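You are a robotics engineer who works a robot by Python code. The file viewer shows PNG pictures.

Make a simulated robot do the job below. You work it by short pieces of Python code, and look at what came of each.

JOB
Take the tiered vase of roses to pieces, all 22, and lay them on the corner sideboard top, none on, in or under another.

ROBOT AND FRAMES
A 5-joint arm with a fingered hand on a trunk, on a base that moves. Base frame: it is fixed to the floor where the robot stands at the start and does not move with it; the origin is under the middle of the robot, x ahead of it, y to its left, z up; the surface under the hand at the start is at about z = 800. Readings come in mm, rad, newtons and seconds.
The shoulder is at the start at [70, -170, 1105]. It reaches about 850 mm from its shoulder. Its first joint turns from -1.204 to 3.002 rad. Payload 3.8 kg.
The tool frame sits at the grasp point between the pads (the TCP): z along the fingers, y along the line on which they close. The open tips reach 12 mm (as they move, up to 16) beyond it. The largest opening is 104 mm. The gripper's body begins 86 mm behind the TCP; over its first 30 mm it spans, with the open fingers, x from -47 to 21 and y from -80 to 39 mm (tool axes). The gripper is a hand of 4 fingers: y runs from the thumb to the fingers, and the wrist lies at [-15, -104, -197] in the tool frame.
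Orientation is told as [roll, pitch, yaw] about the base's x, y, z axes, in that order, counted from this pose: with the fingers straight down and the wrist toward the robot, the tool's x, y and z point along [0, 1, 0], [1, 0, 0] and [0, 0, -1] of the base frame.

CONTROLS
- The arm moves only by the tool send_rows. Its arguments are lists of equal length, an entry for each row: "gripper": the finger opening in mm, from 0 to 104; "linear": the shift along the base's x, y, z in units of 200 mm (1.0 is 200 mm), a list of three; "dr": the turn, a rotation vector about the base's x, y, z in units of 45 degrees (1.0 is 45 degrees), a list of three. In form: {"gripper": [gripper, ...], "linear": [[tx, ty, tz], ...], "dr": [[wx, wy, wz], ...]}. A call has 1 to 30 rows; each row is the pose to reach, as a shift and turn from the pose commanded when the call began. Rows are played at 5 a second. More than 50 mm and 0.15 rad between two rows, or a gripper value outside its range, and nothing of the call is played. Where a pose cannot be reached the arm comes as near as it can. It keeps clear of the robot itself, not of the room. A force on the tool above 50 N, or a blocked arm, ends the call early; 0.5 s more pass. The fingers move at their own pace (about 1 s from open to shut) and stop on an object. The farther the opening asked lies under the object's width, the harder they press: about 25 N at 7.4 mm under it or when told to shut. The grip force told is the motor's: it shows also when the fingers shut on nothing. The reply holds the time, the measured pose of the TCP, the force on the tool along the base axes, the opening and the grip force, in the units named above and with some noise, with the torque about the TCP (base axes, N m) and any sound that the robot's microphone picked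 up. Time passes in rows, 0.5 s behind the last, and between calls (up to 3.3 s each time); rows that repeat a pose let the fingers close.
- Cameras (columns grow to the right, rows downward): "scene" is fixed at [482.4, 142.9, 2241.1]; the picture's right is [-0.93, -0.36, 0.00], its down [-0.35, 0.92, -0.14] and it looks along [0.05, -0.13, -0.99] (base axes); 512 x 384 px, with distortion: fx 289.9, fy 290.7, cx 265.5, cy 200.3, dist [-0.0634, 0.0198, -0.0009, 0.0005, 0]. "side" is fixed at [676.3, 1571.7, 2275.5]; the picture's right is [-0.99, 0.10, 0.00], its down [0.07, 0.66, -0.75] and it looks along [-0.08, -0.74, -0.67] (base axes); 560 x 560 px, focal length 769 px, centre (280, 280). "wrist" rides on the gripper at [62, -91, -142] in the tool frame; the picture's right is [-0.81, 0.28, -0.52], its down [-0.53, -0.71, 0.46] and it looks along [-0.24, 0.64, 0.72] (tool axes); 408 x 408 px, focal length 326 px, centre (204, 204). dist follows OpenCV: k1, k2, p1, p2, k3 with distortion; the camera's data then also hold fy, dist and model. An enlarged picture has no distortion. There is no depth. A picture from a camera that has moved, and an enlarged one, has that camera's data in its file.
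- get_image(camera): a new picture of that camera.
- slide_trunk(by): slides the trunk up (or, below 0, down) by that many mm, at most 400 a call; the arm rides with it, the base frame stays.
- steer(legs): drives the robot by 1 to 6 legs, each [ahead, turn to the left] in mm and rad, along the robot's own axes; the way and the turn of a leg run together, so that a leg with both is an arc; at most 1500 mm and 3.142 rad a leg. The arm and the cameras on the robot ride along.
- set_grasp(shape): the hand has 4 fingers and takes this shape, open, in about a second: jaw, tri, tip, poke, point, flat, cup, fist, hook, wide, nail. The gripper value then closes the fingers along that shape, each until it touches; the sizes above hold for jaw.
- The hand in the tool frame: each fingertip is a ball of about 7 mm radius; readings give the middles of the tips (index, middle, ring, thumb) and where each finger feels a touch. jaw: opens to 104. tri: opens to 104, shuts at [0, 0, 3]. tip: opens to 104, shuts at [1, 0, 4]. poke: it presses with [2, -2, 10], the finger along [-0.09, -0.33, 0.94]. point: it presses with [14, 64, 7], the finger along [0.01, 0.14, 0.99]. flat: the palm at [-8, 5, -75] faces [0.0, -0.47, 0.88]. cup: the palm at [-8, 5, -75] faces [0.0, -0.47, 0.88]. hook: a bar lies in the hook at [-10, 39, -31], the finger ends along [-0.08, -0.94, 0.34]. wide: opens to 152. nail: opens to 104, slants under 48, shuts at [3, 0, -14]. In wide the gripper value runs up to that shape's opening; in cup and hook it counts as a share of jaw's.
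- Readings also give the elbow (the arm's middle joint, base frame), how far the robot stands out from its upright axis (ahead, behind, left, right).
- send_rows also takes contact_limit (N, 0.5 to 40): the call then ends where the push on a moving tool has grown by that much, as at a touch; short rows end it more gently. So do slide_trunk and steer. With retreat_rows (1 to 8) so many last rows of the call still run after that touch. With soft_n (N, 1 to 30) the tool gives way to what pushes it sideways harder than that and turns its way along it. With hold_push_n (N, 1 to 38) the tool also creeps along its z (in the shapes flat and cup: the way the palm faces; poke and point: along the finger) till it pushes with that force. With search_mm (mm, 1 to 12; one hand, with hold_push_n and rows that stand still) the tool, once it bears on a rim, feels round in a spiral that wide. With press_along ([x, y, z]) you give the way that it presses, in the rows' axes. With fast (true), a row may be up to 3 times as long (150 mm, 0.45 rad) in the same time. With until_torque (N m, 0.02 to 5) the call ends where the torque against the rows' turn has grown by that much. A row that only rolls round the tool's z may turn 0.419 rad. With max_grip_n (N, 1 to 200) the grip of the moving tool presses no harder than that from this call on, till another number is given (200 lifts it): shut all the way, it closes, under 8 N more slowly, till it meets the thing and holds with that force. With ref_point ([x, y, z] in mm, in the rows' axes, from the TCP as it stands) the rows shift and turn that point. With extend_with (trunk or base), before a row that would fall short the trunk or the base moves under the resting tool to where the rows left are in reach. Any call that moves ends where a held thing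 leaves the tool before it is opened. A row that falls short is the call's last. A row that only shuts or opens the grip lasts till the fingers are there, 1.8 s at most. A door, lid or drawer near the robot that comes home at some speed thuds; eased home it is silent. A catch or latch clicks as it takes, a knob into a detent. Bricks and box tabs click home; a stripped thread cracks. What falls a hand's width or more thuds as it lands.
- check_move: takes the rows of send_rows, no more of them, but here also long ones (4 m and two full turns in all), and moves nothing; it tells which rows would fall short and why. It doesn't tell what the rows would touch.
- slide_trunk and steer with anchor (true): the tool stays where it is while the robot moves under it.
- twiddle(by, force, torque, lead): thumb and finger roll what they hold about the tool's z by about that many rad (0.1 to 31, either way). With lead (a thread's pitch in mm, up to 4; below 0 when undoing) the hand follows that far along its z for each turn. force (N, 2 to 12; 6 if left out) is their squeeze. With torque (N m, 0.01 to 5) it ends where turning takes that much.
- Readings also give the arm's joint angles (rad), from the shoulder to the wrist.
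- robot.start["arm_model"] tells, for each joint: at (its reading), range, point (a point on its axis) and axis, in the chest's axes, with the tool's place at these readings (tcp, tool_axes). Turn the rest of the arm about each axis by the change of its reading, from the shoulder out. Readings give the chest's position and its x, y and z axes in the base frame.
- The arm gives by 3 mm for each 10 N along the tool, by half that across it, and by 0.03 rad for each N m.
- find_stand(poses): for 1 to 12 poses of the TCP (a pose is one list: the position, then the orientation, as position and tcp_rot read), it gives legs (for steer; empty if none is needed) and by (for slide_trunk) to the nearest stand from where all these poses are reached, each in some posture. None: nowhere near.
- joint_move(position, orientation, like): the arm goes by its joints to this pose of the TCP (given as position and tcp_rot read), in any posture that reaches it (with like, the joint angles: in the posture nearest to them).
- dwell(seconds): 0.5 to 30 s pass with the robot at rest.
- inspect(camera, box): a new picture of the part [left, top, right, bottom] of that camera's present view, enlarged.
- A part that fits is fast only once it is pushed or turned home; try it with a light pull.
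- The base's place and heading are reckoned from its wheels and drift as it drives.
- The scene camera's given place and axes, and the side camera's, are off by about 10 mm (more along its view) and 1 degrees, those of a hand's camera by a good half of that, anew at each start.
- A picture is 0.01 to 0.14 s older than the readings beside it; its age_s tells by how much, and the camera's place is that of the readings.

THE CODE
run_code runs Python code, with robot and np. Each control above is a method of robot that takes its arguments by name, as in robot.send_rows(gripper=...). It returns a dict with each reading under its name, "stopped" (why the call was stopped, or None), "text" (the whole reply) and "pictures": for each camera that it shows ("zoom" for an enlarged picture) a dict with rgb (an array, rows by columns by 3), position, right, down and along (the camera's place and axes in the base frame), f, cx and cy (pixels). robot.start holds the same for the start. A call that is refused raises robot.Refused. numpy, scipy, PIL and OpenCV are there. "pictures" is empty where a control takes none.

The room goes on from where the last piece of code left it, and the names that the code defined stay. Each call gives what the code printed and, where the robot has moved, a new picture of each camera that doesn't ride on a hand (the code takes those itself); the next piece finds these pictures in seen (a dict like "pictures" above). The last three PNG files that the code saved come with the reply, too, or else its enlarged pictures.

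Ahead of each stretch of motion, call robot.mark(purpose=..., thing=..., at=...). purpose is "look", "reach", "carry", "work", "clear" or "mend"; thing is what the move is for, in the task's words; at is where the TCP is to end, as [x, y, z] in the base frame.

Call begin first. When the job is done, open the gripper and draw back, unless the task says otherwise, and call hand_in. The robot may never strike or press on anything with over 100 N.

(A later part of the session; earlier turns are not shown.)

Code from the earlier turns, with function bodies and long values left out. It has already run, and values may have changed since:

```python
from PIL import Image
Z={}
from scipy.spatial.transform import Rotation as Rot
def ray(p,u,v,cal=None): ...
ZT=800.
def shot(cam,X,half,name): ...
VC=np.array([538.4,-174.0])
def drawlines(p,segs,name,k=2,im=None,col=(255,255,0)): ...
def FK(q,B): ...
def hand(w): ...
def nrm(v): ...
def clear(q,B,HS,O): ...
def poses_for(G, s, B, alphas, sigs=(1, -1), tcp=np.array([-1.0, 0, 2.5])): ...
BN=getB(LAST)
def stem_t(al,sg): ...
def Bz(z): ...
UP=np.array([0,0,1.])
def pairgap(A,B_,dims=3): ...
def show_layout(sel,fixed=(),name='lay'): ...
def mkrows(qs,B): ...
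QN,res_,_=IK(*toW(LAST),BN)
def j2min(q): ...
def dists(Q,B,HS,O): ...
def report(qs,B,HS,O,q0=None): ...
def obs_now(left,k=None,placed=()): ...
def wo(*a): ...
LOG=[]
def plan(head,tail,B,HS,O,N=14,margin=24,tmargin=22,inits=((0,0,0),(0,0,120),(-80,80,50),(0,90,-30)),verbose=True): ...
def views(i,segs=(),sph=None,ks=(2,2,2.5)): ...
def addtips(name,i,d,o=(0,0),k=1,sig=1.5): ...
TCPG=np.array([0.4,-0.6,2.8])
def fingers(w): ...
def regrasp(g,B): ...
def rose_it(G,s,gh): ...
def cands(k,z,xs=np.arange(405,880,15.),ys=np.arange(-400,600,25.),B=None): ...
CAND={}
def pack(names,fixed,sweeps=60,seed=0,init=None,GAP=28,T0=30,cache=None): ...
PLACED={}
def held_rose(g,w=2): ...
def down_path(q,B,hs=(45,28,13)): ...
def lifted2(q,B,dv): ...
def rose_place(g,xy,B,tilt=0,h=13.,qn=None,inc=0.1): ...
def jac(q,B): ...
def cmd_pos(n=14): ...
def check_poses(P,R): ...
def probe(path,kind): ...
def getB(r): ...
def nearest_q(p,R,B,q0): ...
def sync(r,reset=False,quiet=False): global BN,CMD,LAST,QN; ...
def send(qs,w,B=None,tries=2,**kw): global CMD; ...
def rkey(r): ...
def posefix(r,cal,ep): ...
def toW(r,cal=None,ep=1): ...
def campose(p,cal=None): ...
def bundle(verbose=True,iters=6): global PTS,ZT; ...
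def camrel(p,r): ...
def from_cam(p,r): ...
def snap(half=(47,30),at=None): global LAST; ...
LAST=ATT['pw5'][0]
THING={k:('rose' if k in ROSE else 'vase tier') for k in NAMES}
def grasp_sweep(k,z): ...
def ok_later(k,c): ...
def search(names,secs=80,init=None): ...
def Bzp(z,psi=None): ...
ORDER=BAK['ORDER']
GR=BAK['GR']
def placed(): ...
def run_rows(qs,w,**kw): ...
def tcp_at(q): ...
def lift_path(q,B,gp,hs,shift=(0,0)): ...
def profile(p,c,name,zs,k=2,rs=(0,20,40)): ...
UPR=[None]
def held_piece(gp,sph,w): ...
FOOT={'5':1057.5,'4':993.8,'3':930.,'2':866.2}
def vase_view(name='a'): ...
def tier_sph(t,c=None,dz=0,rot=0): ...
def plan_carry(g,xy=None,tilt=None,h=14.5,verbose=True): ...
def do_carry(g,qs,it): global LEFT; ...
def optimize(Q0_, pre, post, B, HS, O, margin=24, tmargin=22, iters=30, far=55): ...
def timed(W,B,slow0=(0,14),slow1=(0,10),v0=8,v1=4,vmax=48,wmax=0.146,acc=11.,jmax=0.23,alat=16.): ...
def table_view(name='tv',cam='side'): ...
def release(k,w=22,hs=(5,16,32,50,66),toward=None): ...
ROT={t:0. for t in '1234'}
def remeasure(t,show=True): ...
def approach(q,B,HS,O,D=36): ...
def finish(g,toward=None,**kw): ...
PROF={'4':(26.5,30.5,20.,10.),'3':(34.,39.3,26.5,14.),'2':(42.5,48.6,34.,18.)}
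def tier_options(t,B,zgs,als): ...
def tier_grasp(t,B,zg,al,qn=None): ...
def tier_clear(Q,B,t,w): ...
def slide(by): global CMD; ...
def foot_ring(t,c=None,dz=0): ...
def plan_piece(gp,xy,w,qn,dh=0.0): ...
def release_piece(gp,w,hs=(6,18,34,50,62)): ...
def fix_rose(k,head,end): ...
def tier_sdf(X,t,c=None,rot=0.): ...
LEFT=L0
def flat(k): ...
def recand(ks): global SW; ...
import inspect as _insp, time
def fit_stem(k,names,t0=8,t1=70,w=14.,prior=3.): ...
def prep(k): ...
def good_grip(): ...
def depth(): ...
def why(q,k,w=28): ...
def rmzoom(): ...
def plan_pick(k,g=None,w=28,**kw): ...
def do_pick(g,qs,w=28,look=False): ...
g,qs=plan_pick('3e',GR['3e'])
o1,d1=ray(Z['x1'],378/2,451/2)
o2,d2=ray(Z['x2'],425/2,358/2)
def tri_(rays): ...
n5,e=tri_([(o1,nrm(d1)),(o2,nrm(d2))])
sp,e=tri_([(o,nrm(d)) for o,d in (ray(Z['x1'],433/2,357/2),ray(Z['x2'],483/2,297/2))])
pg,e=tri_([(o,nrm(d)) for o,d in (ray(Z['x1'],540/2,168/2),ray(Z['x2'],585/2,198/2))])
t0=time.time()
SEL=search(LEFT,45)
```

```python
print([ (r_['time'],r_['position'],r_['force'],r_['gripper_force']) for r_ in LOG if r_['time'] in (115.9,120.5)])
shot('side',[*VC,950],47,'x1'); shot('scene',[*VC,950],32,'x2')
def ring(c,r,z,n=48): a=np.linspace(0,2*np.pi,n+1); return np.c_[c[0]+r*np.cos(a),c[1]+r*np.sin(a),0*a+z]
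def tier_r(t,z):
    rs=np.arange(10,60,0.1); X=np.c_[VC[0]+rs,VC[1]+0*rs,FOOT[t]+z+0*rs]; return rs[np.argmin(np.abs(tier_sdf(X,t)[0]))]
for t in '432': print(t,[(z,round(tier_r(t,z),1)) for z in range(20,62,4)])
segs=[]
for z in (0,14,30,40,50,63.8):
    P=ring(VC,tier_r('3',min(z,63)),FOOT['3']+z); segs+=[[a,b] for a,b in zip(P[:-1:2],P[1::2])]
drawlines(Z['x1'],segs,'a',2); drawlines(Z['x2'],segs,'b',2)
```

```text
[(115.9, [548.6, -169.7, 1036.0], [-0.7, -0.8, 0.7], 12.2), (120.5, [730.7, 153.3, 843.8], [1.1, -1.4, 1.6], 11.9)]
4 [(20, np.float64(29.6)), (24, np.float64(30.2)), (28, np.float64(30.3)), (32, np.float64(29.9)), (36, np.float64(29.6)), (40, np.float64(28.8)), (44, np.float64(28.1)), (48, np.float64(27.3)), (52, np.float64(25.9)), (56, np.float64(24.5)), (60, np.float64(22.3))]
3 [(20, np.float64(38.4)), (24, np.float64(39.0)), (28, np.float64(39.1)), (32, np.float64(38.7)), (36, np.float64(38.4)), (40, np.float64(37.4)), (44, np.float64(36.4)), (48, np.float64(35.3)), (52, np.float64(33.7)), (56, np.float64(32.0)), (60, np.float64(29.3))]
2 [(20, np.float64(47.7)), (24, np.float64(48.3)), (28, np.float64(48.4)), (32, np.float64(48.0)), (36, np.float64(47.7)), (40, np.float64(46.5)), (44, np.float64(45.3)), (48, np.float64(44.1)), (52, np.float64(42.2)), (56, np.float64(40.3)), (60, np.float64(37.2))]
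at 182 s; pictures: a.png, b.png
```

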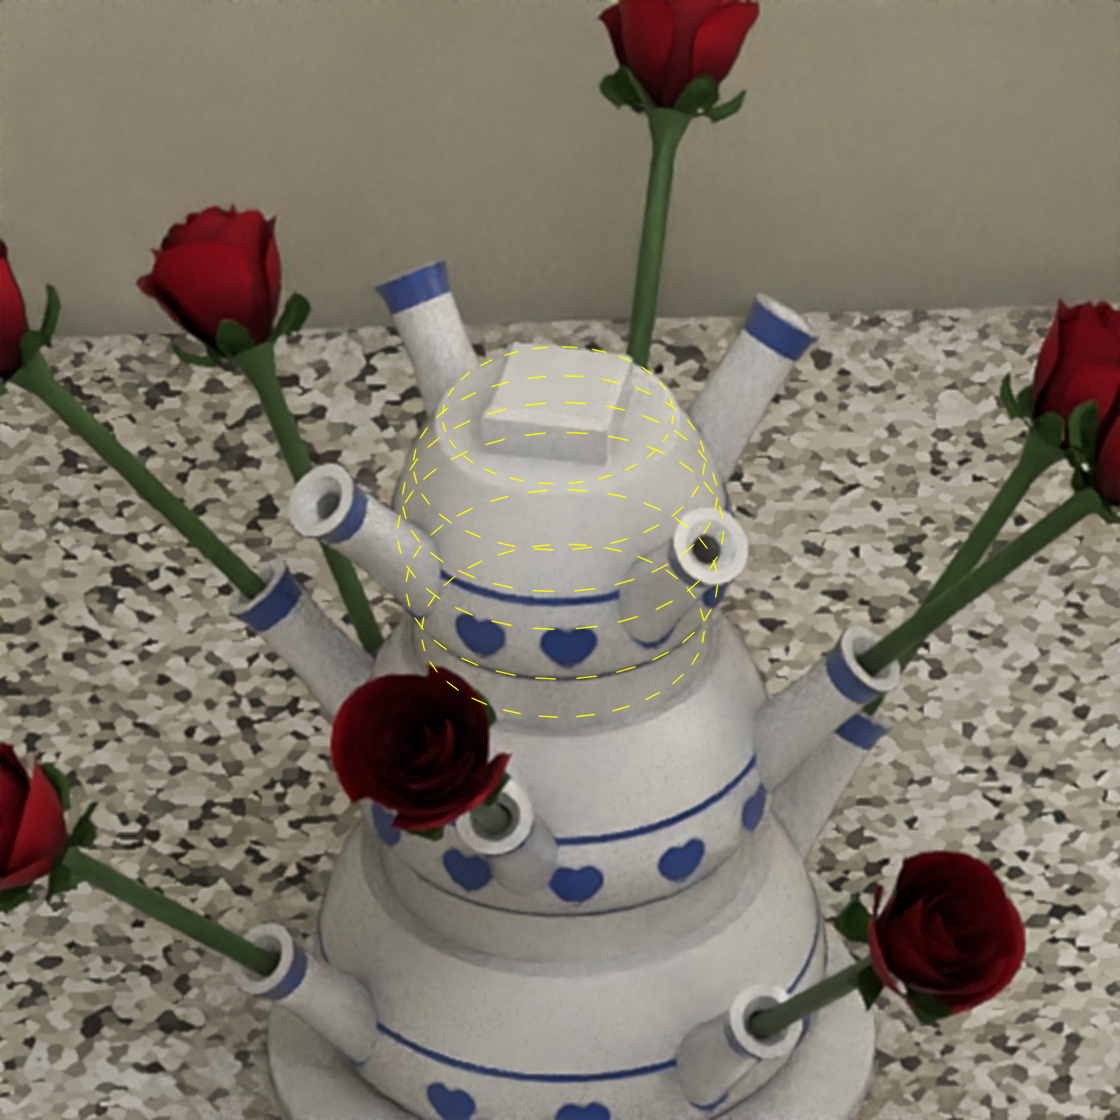

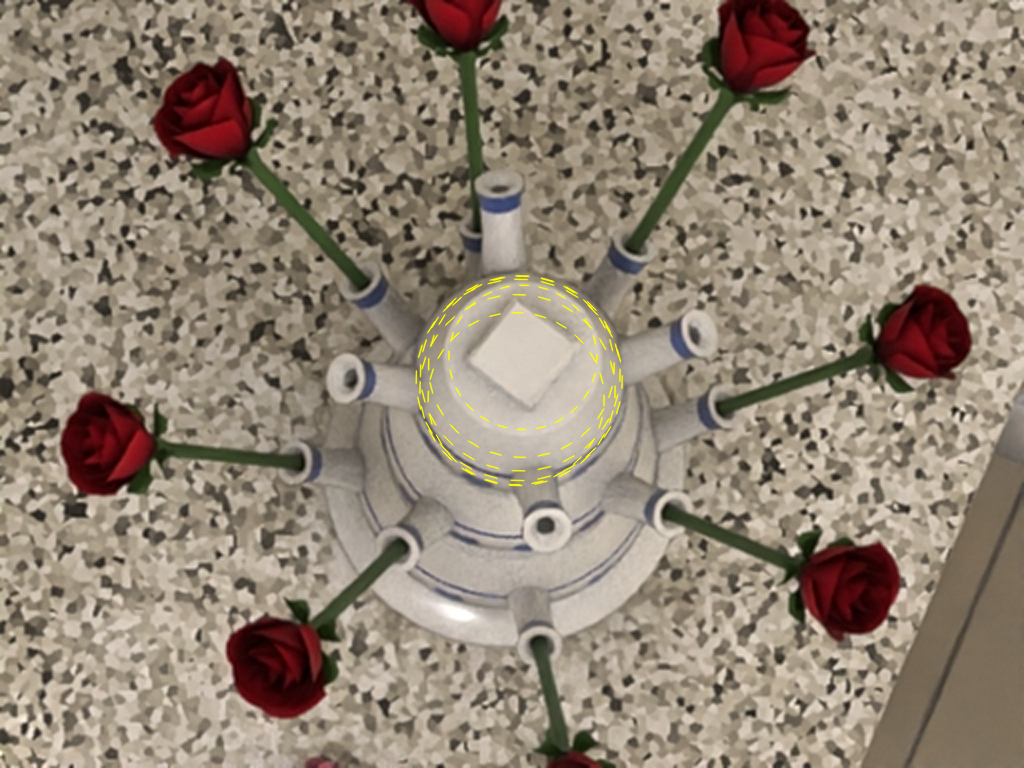

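```python
def plan_tier_reach(t,zg,al,w,hs=(18,36,52),qn=None):
    gp=tier_grasp(t,BN,zg,al,qn); Pv=lift_path(gp['q'],BN,gp,hs)[0]; tail=np.r_[Pv[::-1],[gp['q']]]
    O=obs_now(LEFT,None,placed()); W=plan([QN],tail,BN,hand(w),O,N=16); qs=timed(W,BN,v0=16,slow1=(30,13),v1=4)
    report(qs,BN,hand(w),obs_now(LEFT,t,placed()),QN); print('own tier body/peg/spout',tier_clear(qs[-9:],BN,t,w)); print(FK(qs,BN)[0].round().tolist(),qs[:,1].max(),qs[:,3].min())
    return gp,qs
def plan_piece2(gp,xy,w,qn,by,gap=6.):
    t=gp['k']; left=[j for j in LEFT if j!=t]; O=obs_now(left,None,placed()); B2=Bz(BN[2]+by)
    HS=held_piece(gp,np.r_[tier_sph(t,rot=ROT[t]),foot_ring(t)],w)
    G=np.r_[xy,ZT+gp['zg']-FOOT[t]]; qq,_,_=poses_for(G,UP,B2,[gp['al']],sigs=(1,)); qp=qq[np.argmin(np.abs(qq-qn).sum(1))]
    qe=lift_path(qp,B2,gp,(gap,))[0]; L=lift_path(gp['q'],BN,gp,(10,22,36))[0]
    UPR[0]=stem_t(gp['al'],1); W=plan(np.r_[[gp['q']],L],qe,BN,HS,O,N=16); UPR[0]=None
    qs=timed(W,BN,v0=4,slow0=(16,11),v1=5); report(qs,BN,HS,O,gp['q'])
    print('descent clear',[round(float(dists(qe,Bz(BN[2]+by*f_),HS,O)[0].min())) for f_ in (0,.25,.5,.75,1)],'open hand',clear(qp[None],B2,hand(gp['w']),O).round())
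    Ra,Rb=FK(gp['q'],gp['B'])[1],FK(qp,B2)[1]; yaw=Rot.from_matrix(Rb@Ra.T).as_rotvec()[2]
    it=np.r_[tier_sph(t,xy,ZT-FOOT[t],ROT[t]+yaw),foot_ring(t,xy,ZT-FOOT[t])]
    print('tilt',np.degrees(np.arccos(np.clip((FK(qs,BN)[1]@stem_t(gp['al'],1))[:,2],-1,1))).max().round(1),'yaw',np.degrees(yaw).round(),'gap',round(min(pairgap(it,f_,2) for f_ in placed())),'qp',qp.round(2),'wrist min',qs[:,3].min().round(2),'J2',qs[:,1].min().round(2),j2min(qp)); print(FK(qs,BN)[0].round().tolist())
    return qs,it,yaw,qp
gp,qs=plan_tier_reach('3',39,85,94); gp['w']=94
c=CAND['3'][SEL['3']]; print(c['q'],c['G'])
qs2,it,yaw,qp=plan_piece2(gp,c['G'][:2],70,c['q'],-100)
```

```text
plan cost 11290 clear 21.6
rows 23 clear by row [55, 59, 60, 70, 89, 117, 106, 83, 68, 51, 46, 47, 60, 59, 48, 46, 48, 54, 60, 53, 44, 36, 28] table 66.5
own tier body/peg/spout [[66, 57, 69], [62, 53, 62], [55, 47, 51], [46, 42, 40], [35, 35, 25], [21, 27, 15], [15, 17, 13], [9, 10, 13], [2, 6, 8]]
[[467.0, 294.0, 893.0], [467.0, 274.0, 905.0], [467.0, 246.0, 921.0], [468.0, 215.0, 939.0], [468.0, 185.0, 956.0], [468.0, 156.0, 973.0], [468.0, 127.0, 990.0], [470.0, 99.0, 1005.0], [472.0, 71.0, 1019.0], [475.0, 42.0, 1032.0], [481.0, 13.0, 1043.0], [489.0, -16.0, 1052.0], [499.0, -47.0, 1058.0], [510.0, -77.0, 1062.0], [519.0, -104.0, 1064.0], [526.0, -128.0, 1061.0], [531.0, -147.0, 1055.0], [535.0, -161.0, 1045.0], [537.0, -172.0, 1028.0], [537.0, -172.0, 1007.0], [537.0, -172.0, 993.0], [537.0, -173.0, 981.0], [537.0, -173.0, 972.0]] 0.8020712740375573 -1.949064088228019
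[ 0.847 -0.255  0.599 -0.831 -0.134] [705.    500.    837.632]
plan cost 17230 clear 16.0
rows 24 clear by row [-18, -8, 6, 28, 54, 54, 50, 49, 50, 51, 53, 65, 86, 115, 136, 127, 115, 111, 113, 104, 97, 96, 100, 100] table 106.0
descent clear [100, 83, 69, 60, 49] open hand [30.]
tilt 1.0 yaw 136.0 gap 32 qp [ 0.84 -0.26  0.61 -0.84 -0.14] wrist min -1.9 J2 -0.26 -0.28453790373831994
[[537.0, -173.0, 980.0], [537.0, -172.0, 992.0], [538.0, -172.0, 1013.0], [548.0, -163.0, 1041.0], [564.0, -146.0, 1070.0], [580.0, -126.0, 1092.0], [595.0, -103.0, 1108.0], [610.0, -77.0, 1117.0], [623.0, -48.0, 1120.0], [636.0, -16.0, 1117.0], [648.0, 17.0, 1111.0], [660.0, 53.0, 1102.0], [671.0, 92.0, 1090.0], [681.0, 132.0, 1076.0], [690.0, 175.0, 1060.0], [699.0, 220.0, 1044.0], [705.0, 264.0, 1028.0], [710.0, 309.0, 1011.0], [713.0, 353.0, 995.0], [714.0, 399.0, 980.0], [713.0, 439.0, 966.0], [710.0, 470.0, 957.0], [708.0, 490.0, 950.0], [706.0, 500.0, 947.0]]
at 182 s; pictures: none, as the robot has not moved
```

```python
gp,qs=plan_tier_reach('3',39,85,94,hs=(16,32,46)); gp['w']=94
chk=np.r_[qs[3::4],[qs[-1]],qs2[3::2],[qs2[-1]],[qp]]; lin,dr,_=mkrows(chk,BN); t=robot.check_move(gripper=[60]*len(chk),linear=lin,dr=dr)['text'].split('\n')[0]; print(t)
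assert t.startswith('every') and qs[:,3].min()>-1.95 and len(qs)<28
ws=np.interp(np.arange(len(qs)),[0,2,10],[23,23,94]); ws[-1]=90
robot.mark(purpose='reach',thing=THING['3'],at=tcp_at(qs[-1]))
r=run_rows(np.r_[qs,[qs[-1]]*3],np.r_[ws,[50]*3],max_grip_n=14); print(LAST['fingertips'])
i=snap(); views(i,[],ks=(1.5,1.5,2))
```

```text
plan cost 11299 clear 17.9
rows 23 clear by row [55, 59, 60, 69, 88, 115, 108, 85, 69, 52, 46, 47, 57, 64, 50, 46, 47, 52, 57, 53, 44, 36, 28] table 66.5
own tier body/peg/spout [[66, 57, 66], [62, 53, 63], [54, 46, 51], [45, 39, 38], [33, 34, 24], [21, 27, 14], [15, 16, 12], [9, 10, 13], [2, 6, 8]]
[[467.0, 294.0, 893.0], [467.0, 274.0, 904.0], [467.0, 247.0, 920.0], [468.0, 217.0, 938.0], [468.0, 187.0, 955.0], [468.0, 158.0, 972.0], [468.0, 129.0, 988.0], [469.0, 101.0, 1004.0], [471.0, 74.0, 1018.0], [474.0, 46.0, 1031.0], [480.0, 17.0, 1042.0], [487.0, -12.0, 1051.0], [497.0, -42.0, 1057.0], [507.0, -71.0, 1061.0], [516.0, -99.0, 1063.0], [524.0, -123.0, 1061.0], [529.0, -144.0, 1054.0], [534.0, -159.0, 1043.0], [536.0, -170.0, 1026.0], [537.0, -172.0, 1006.0], [537.0, -173.0, 993.0], [537.0, -173.0, 981.0], [537.0, -173.0, 972.0]] 0.8026089282234319 -1.9489271036293863
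every row is in reach
t 188.0 stop None err [ 0.3 -0.5  0.6] [-0.001 -0.001  0.002] chest z 2 F [0.7, 3.0, 0.1] w 77.3 gf 14.1 {'mean force': [1.59, 3.79, -0.09], 'touch': [[6.2, 38.9, 6.1], [-7.7, 39.1, 5.4], None, [-1.7, -38.7, 5.2]]}
[[8.1, 44.0, 5.3], [-9.0, 43.0, 4.4], [-24.5, -5.1, -65.0], [0.5, -43.2, 3.2]]
settled err [-0.3 -0.  -1.1] [0.001 0.    0.004]
at 188 s; pictures: scene, side, o_ps.png, o_pt.png, o_pw.png
```

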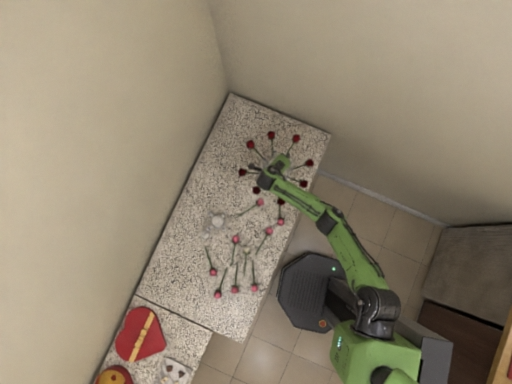

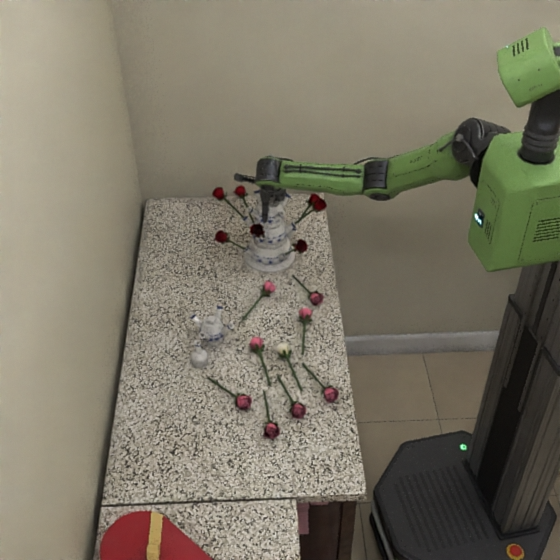

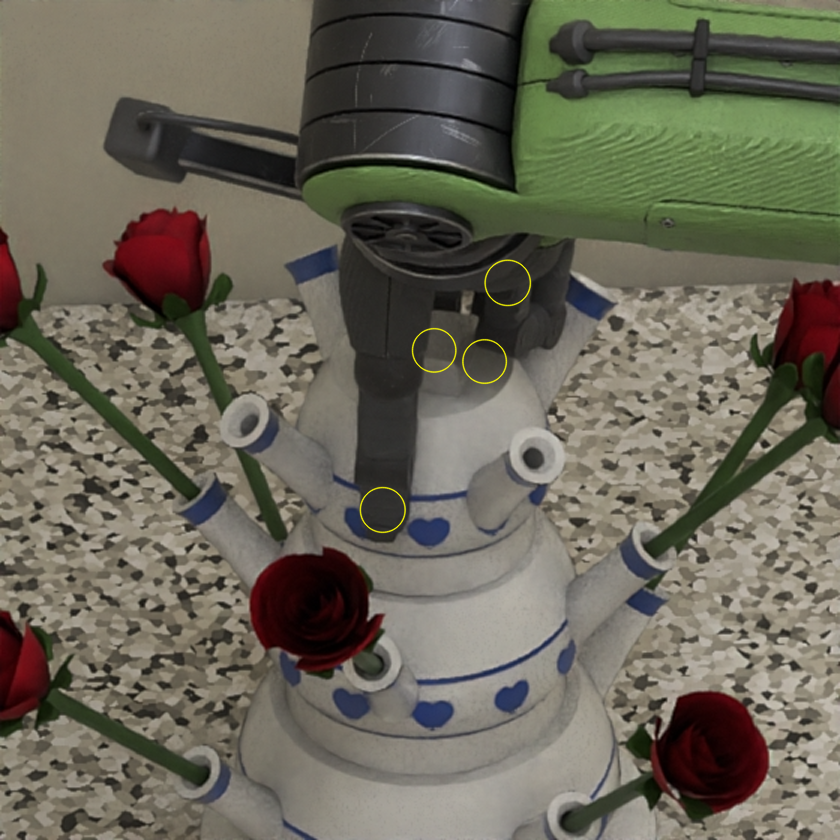

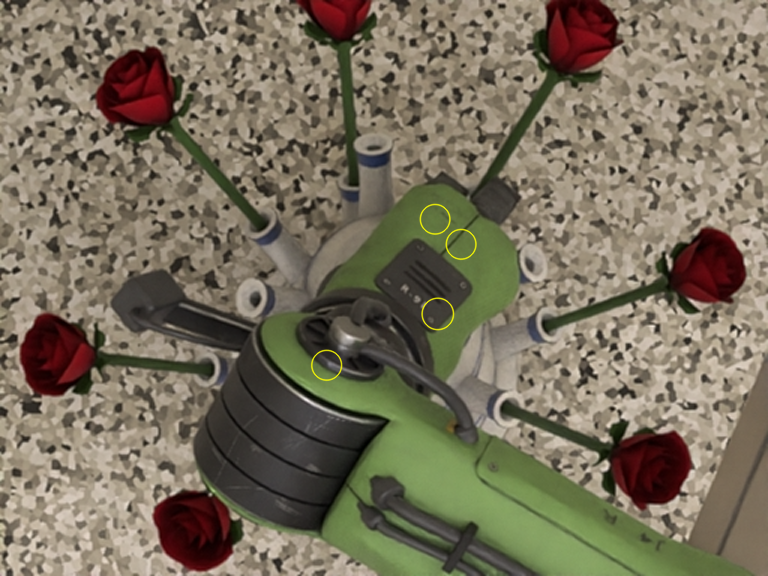

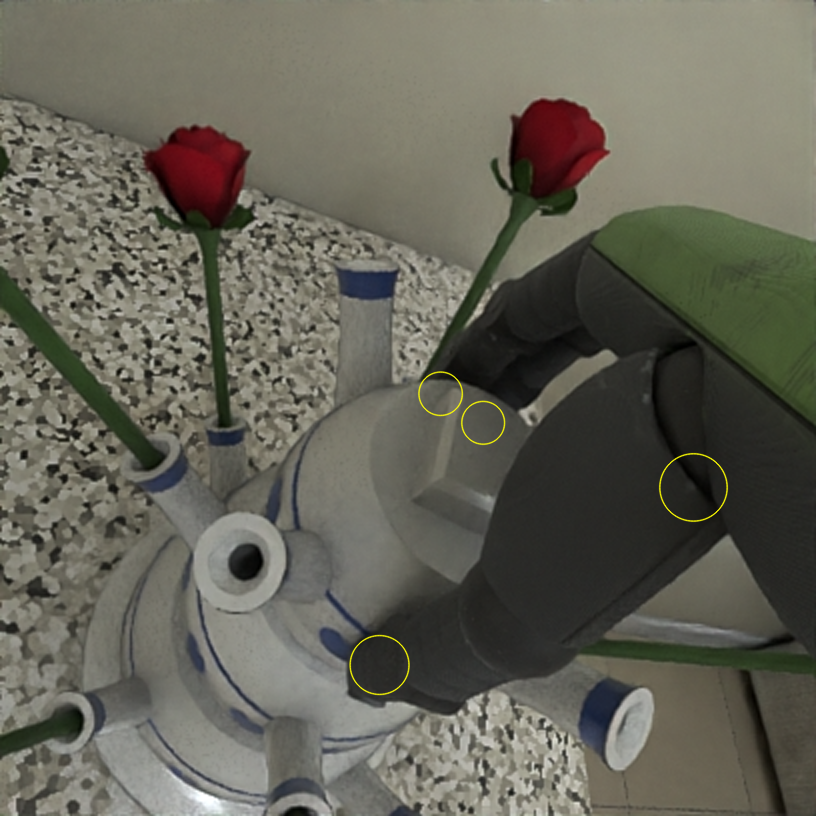

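```python
gp['q']=lifted2(gp['q'],BN,np.array([0.5,1.2,0]))
qs2,it,yaw,qp=plan_piece2(gp,c['G'][:2],77,c['q'],-100)
assert len(qs2)<29
robot.mark(purpose='carry',thing=THING['3'],at=tcp_at(qs2[-1]))
r=run_rows(np.r_[[gp['q']],qs2],50); print(LAST['fingertips'])
```

```text
plan cost 17152 clear 16.0
rows 24 clear by row [-18, -8, 5, 28, 54, 54, 50, 48, 49, 51, 53, 65, 86, 115, 136, 126, 115, 111, 113, 104, 97, 97, 101, 101] table 106.0
descent clear [101, 84, 70, 58, 46] open hand [30.]
tilt 1.0 yaw 136.0 gap 32 qp [ 0.84 -0.26  0.61 -0.84 -0.14] wrist min -1.9 J2 -0.26 -0.28453790373831994
[[538.0, -171.0, 980.0], [538.0, -171.0, 992.0], [539.0, -171.0, 1012.0], [548.0, -162.0, 1041.0], [564.0, -145.0, 1070.0], [580.0, -125.0, 1092.0], [595.0, -102.0, 1108.0], [609.0, -76.0, 1117.0], [623.0, -47.0, 1120.0], [636.0, -15.0, 1117.0], [648.0, 19.0, 1111.0], [660.0, 54.0, 1101.0], [670.0, 93.0, 1090.0], [681.0, 133.0, 1076.0], [690.0, 176.0, 1060.0], [698.0, 220.0, 1044.0], [705.0, 265.0, 1028.0], [710.0, 309.0, 1011.0], [713.0, 354.0, 995.0], [714.0, 399.0, 980.0], [713.0, 440.0, 966.0], [710.0, 470.0, 957.0], [708.0, 490.0, 950.0], [706.0, 500.0, 947.0]]
t 193.9 stop None err [ 0.9 -1.6 -1.2] [-0.    -0.    -0.004] chest z 2 F [-0.3, 0.3, -3.1] w 74.0 gf 14.1 {'touch': [[7.5, 38.6, 4.7], [-8.9, 39.3, 4.5], None, [-0.5, -36.7, 5.5]]}
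[[8.1, 44.1, 3.9], [-9.0, 43.5, 3.1], [-25.1, -4.9, -65.8], [0.4, -42.1, 3.9]]
at 194 s; pictures: scene, side
```

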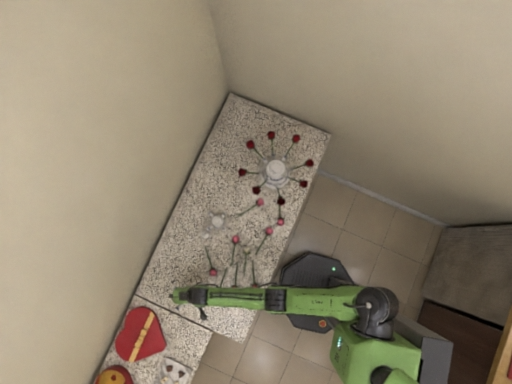

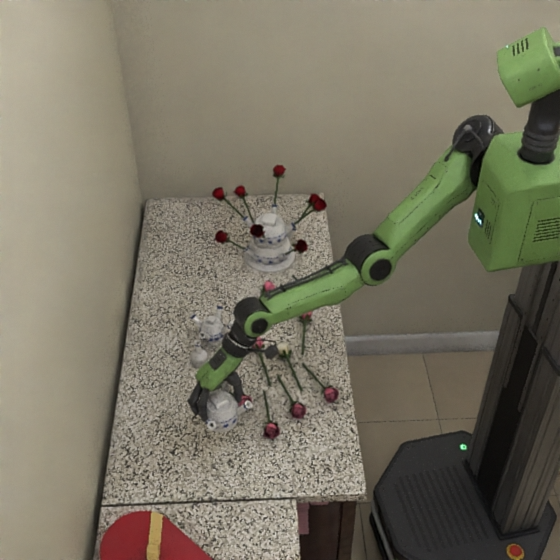

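```python
i0=i; i=snap()
a=Z[f'pw{i0}']['rgb'].astype(float); b=Z[f'pw{i}']['rgb'].astype(float)
Image.fromarray(np.concatenate([a,b,(a+b)/2],1).astype(np.uint8)).resize((408*3*3//2,408*3//2),Image.LANCZOS).save('a.png')
Image.fromarray(Z[f'ps{i}']['rgb']).save('b.png')
```

```text
settled err [-0.6  0.9 -1. ] [-0.001  0.002 -0.002]
at 194 s; pictures: a.png, b.png
```

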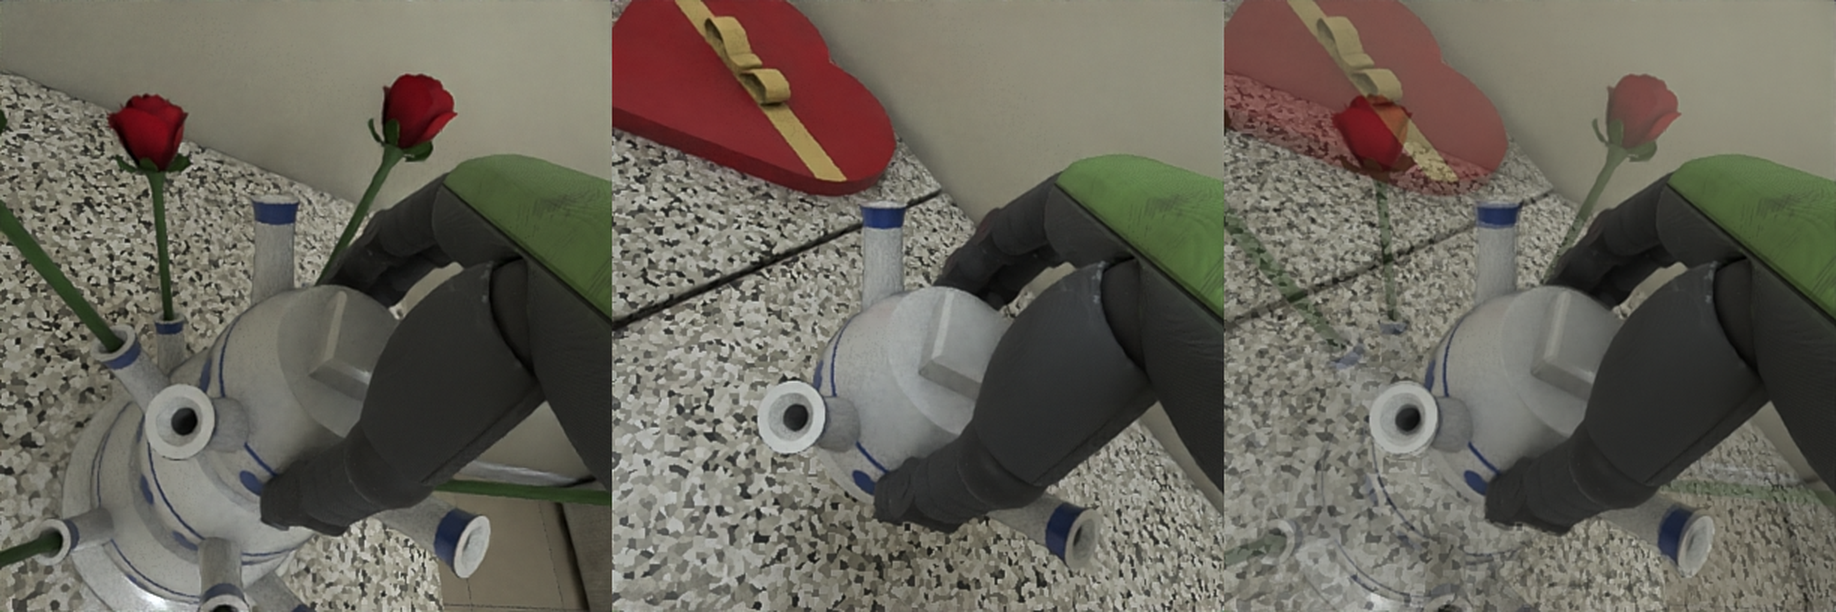

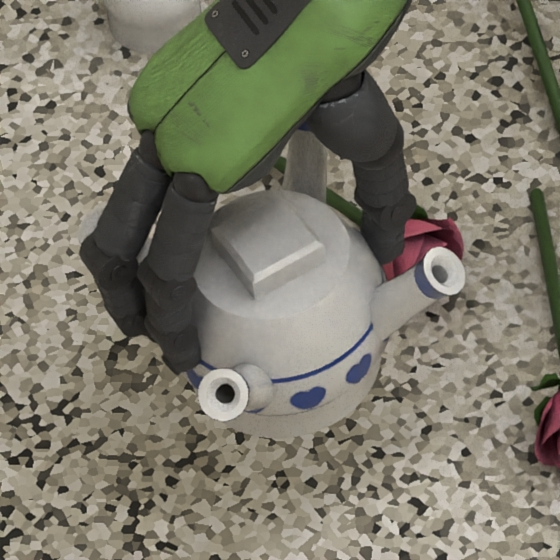

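```python
robot.mark(purpose='carry',thing=THING['3'],at=(np.array(tcp_at(qs2[-1]))-[0,0,106]).tolist())
r=slide(-100); print(BN,QN, FK(QN,BN)[0], 'target z', ZT+gp['zg']-FOOT['3']+2.8)
h=FK(QN,BN)[0][2]+ (FK(QN,BN)[1]@TCPG)[2]-(ZT+gp['zg']-FOOT['3']); print('foot above top',h)
assert not r['stopped'] and 2<h<10 and good_grip is not None
D=lift_path(QN,BN,gp,(-(h-0.8)*0.55,-(h-0.8)))[0]
r=send(np.r_[D,D[-1:]],50); print(LAST['fingertips'])
```

```text
cmd shift [  -0.3    0.1 -100. ] [-743.0, 197.0]
t 195.7 stop None err [0.3 0.1 0.1] [ 0.002  0.001 -0.003] chest z 5 F [0.6, -0.9, -2.9] w 73.8 gf 13.8 {'touch': [[6.8, 39.2, 4.6], [-8.8, 39.5, 3.2], None, [-1.3, -37.4, 5.0]]}
[  18.917  373.309 1289.156    0.124] [ 0.837 -0.257  0.646 -0.87  -0.14 ] [705.707 500.285 847.408] target z 841.4317619976694
foot above top 5.987778664076586
t 196.6 stop None err [ 0.4 -1.   3.7] [ 0.    -0.007 -0.004] chest z 1 F [-0.9, 0.2, 3.1] w 75.2 gf 14.1 {'touch': [[7.6, 38.7, 6.4], [-9.1, 39.5, 4.3], None, [-1.1, -36.5, 5.2]]}
[[8.2, 42.7, 5.0], [-8.8, 41.9, 3.5], [-25.1, -4.9, -65.8], [-1.1, -41.1, 2.5]]
at 197 s; pictures: scene, side
```

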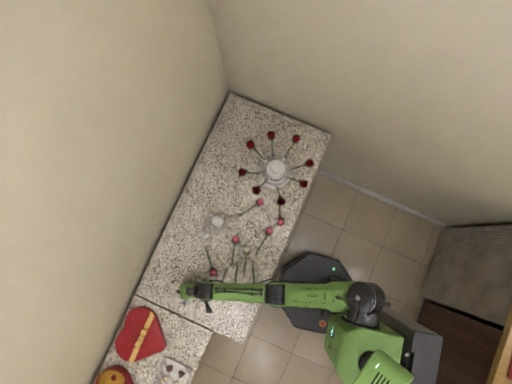

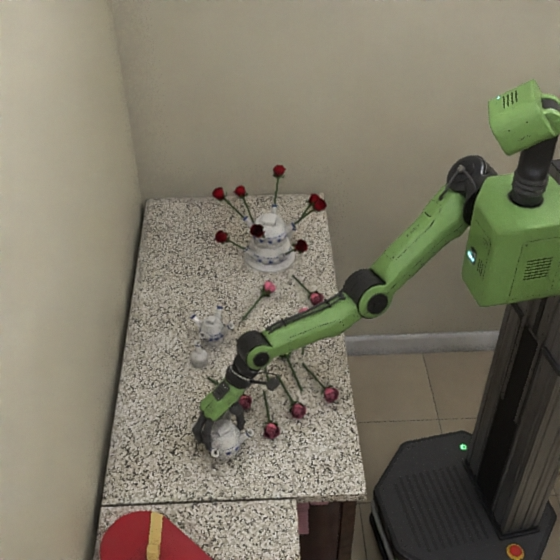

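```python
LEFT=[j for j in LEFT if j!='3']; PLACED['3']=it; ROT['3']+=yaw
r=release_piece(gp,94,hs=(8,20,36,52,64)); table_view()
```

```text
release clear [39. 46. 56. 68. 78.]
t 200.2 stop None err [-0.9 -1.   0.4] [-0.    -0.001 -0.004] chest z -0 F [-0.5, -0.8, 0.2] w 96.6 gf 0.1 {}
at 200 s; pictures: scene, side, tv.png
```

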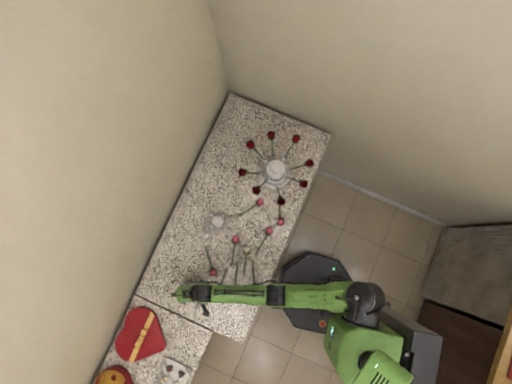

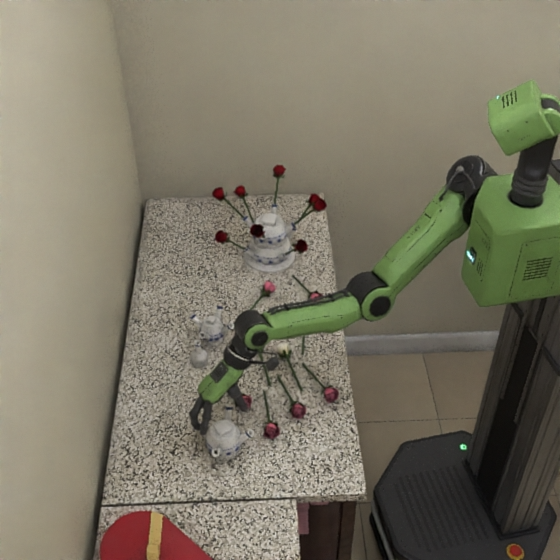

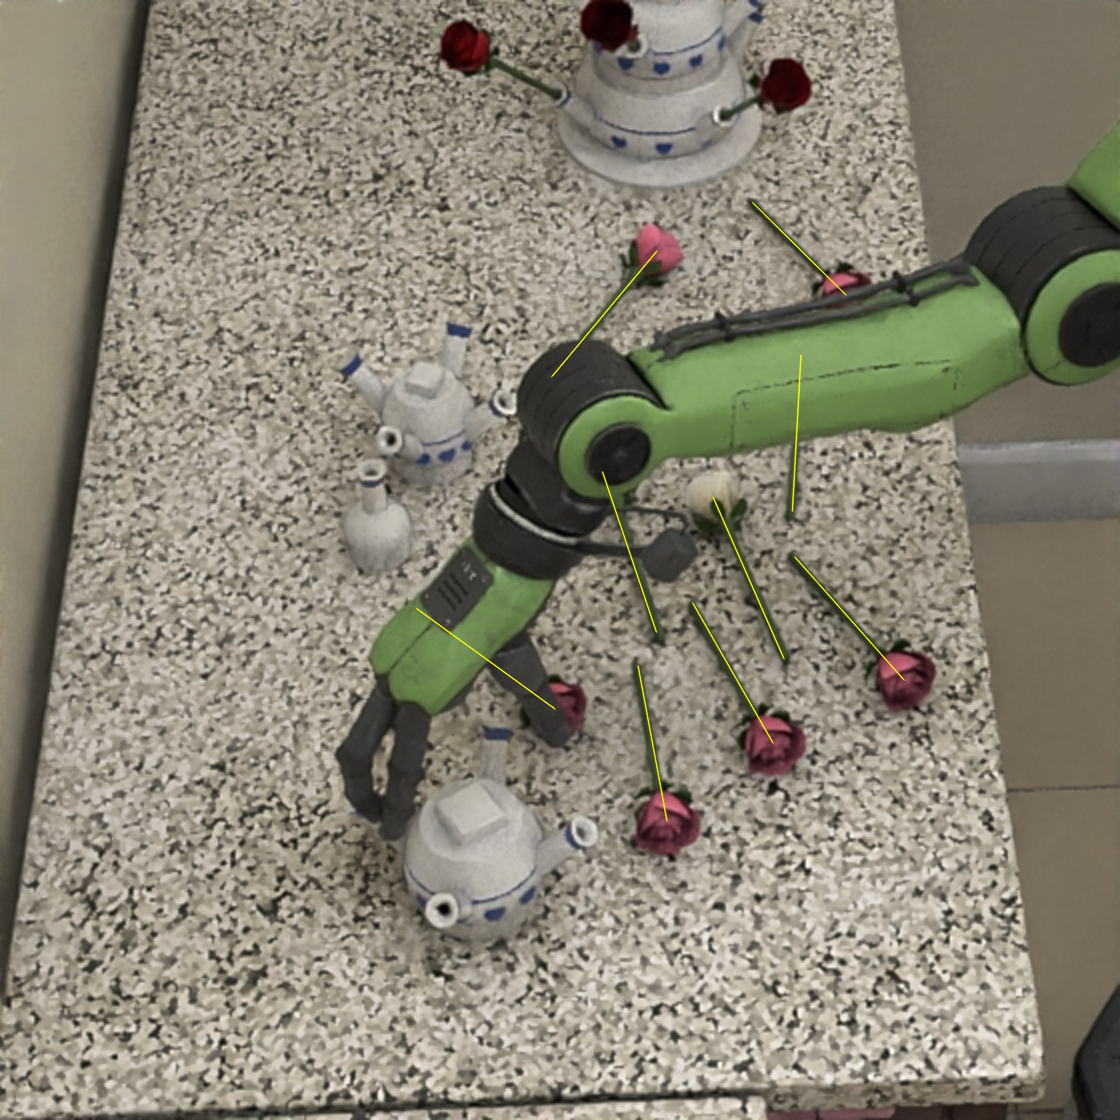

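```python
remeasure('2',False); prep('2b'); g,qs=plan_pick('2b',GR['2b']); why(qs[-1],'2b'); print(len(qs), np.degrees(g['al']), g['sg'], g['g'], g['q'])
O=obs_now(LEFT,'2b',placed()); report(qs[:6],BN,hand(96),O,QN); report(qs[:6],BN,hand(60),O,QN); vase_view()
```

```text
tier 2 turn -0.02 shift [-0.2 -0.5] {'2b': (24, np.float64(-0.0)), '2h': (24, np.float64(0.0)), '2d': (19, np.float64(-0.0)), '2f': (14, np.float64(0.2))}
bias [1.5 1.5 1.7] along z -2.7 tool z [-0.52 -0.57 -0.64]
approach 0.0 [14. 22. 31.]
plan cost 12677 clear 15.4
rows 22 clear by row [17, 22, 45, 69, 101, 97, 96, 105, 111, 119, 93, 64, 47, 44, 51, 44, 35, 38, 34, 20, 13, 11] table 96.4
ok True
{'others': 26.5, 'own head': 14.9, 'own stem': 11.0}
22 0.0 -1 42 [ 0.385  0.91   1.18  -1.428 -0.016]
rows 6 clear by row [31, 31, 41, 70, 107, 93] table 96.2
rows 6 clear by row [25, 28, 46, 74, 103, 94] table 96.3
at 200 s; pictures: a.png
```

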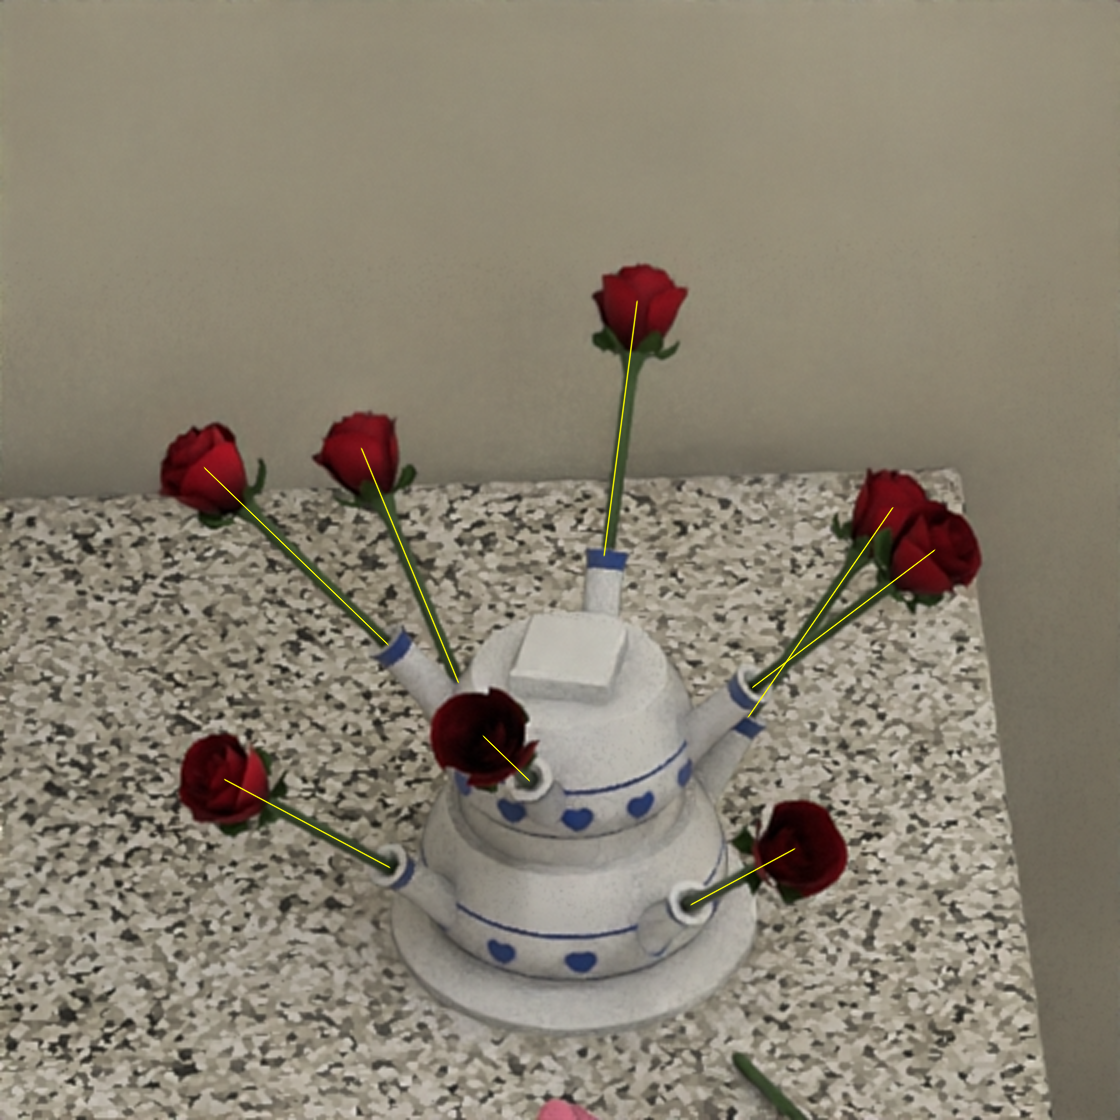

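```python
r=do_pick(g,qs)
```

```text
t 207.6 stop None err [-0.  -1.7  1. ] [-0.     0.003  0.   ] chest z -0 F [-0.8, -1.5, -0.2] w 1.9 gf 7.9 {'mean force': [0.0, -0.22, 0.21], 'touch': [[8.5, 2.7, 3.1], [-9.3, 2.3, 3.5], None, [0.0, -3.9, 2.6]]}
depth 3.0666666666666664 [[9.0, 6.9, 3.5], [-8.3, 6.8, 3.7], [-26.3, -4.1, -65.6], [0.2, -8.4, 2.9]]
at 208 s; pictures: scene, side
```

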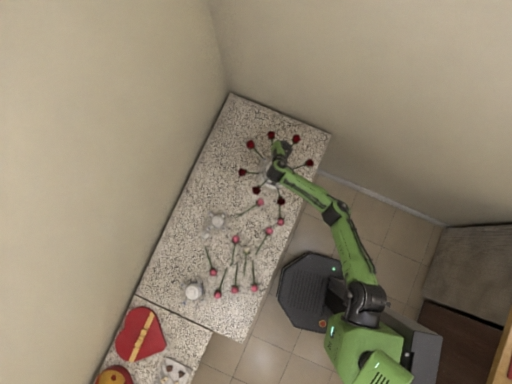

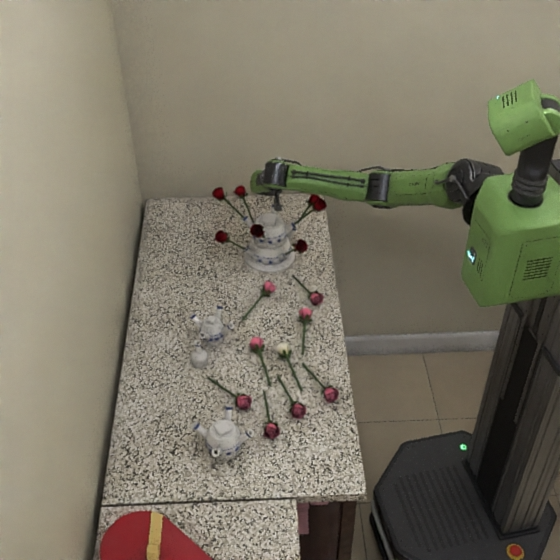

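```python
r=finish(g,toward=VC); table_view()
```

```text
plan cost 7282 clear 9.9
rows 19 clear by row [-12, -11, -2, 12, 25, 44, 47, 52, 44, 43, 35, 22, 21, 19, 11, 12, 15, 21, 25] table 0.0
pull err 1.2 dz 0.3 low 4.4 at [645.   0.] az 246 gap 34 open hand 4.4 28.5 J2max 0.95
t 211.8 stop None err [-1.7  0.8 -0.8] [ 0.    -0.     0.001] chest z -0 F [0.8, 0.1, 0.7] w 0.9 gf 8.0 {'touch': [[8.8, 1.7, 4.1], [-9.0, 1.8, 3.2], None, [1.5, -3.6, 4.6]]}
release [0.  0.6] [26. 21. 18. 21. 28.] [ 8. 12. 24. 43. 61.]
t 214.5 stop None err [-0.3  0.4  2.4] [-0.    -0.002  0.002] chest z -0 F [-0.5, -0.2, -1.0] w 20.3 gf 0.0 {}
at 215 s; pictures: scene, side, tv.png
```

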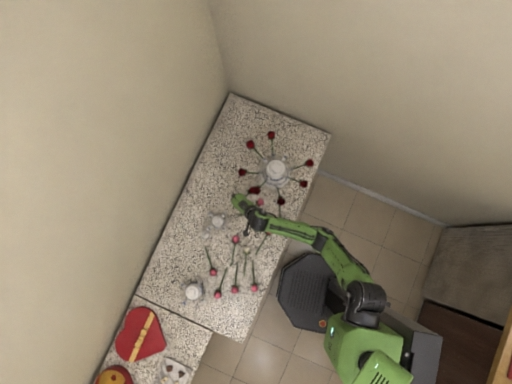

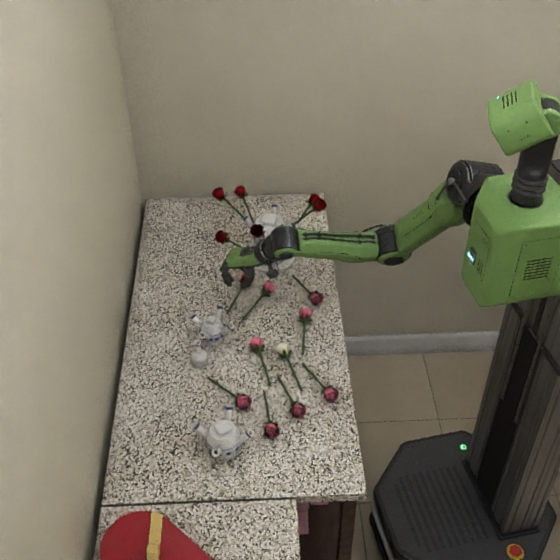

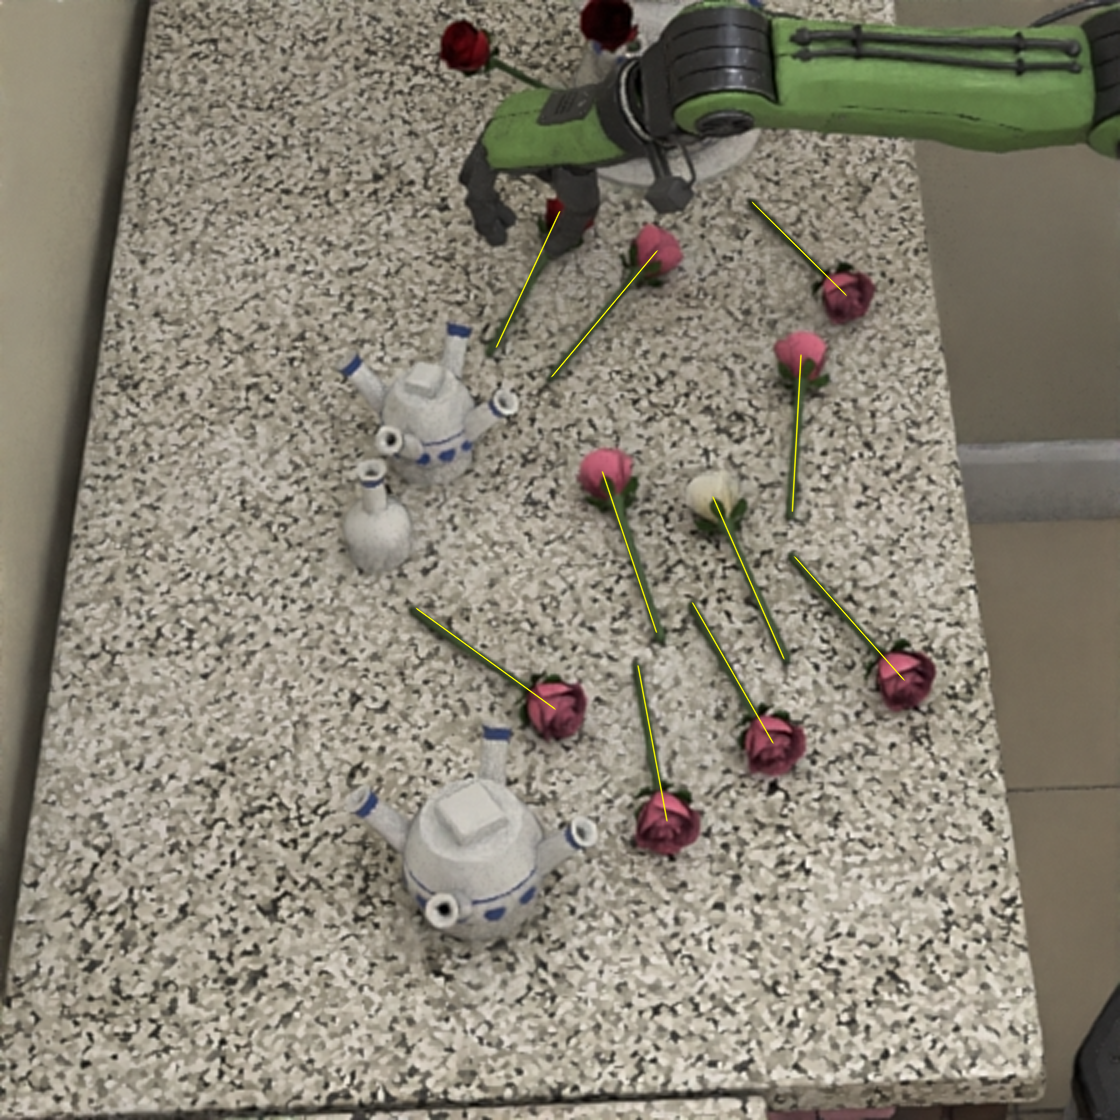

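```python
fix_rose('2b',(569,216),(490,354))
def next_rose(k,**kw):
    remeasure(k[0],False); prep(k); g,qs=plan_pick(k,GR[k]); why(qs[-1],k); print(len(qs),'al',np.degrees(g['al']).round(),g['sg'],g['g'],g['q'],'J2max',qs[:,1].max().round(2),'wrist',qs[:,3].min().round(2),'elbow',qs[:,2].min().round(2)); vase_view(); return g,qs
g,qs=next_rose('2h')
```

```text
2b [-6.  2. -3.] [ 5.  1. -5.]
tier 2 turn 0.01 shift [-0.2  0.1] {'2h': (24, np.float64(0.0)), '2d': (19, np.float64(-0.1)), '2f': (14, np.float64(0.1))}
bias [0.1 1.8 0.4] along z -0.5 tool z [ 0.72 -0.15 -0.68]
approach -15.0 [14. 21. 29.]
plan cost 4687 clear 21.9
rows 17 clear by row [23, 22, 24, 34, 41, 45, 50, 51, 50, 41, 32, 30, 30, 27, 17, 12, 11] table 74.3
ok True
{'others': 26.5, 'own head': 11.4, 'own stem': 11.0}
17 al 0.0 1 50 [ 0.281  0.86   1.321 -1.152  2.201] J2max 0.96 wrist -1.36 elbow 1.32
at 215 s; pictures: a.png
```

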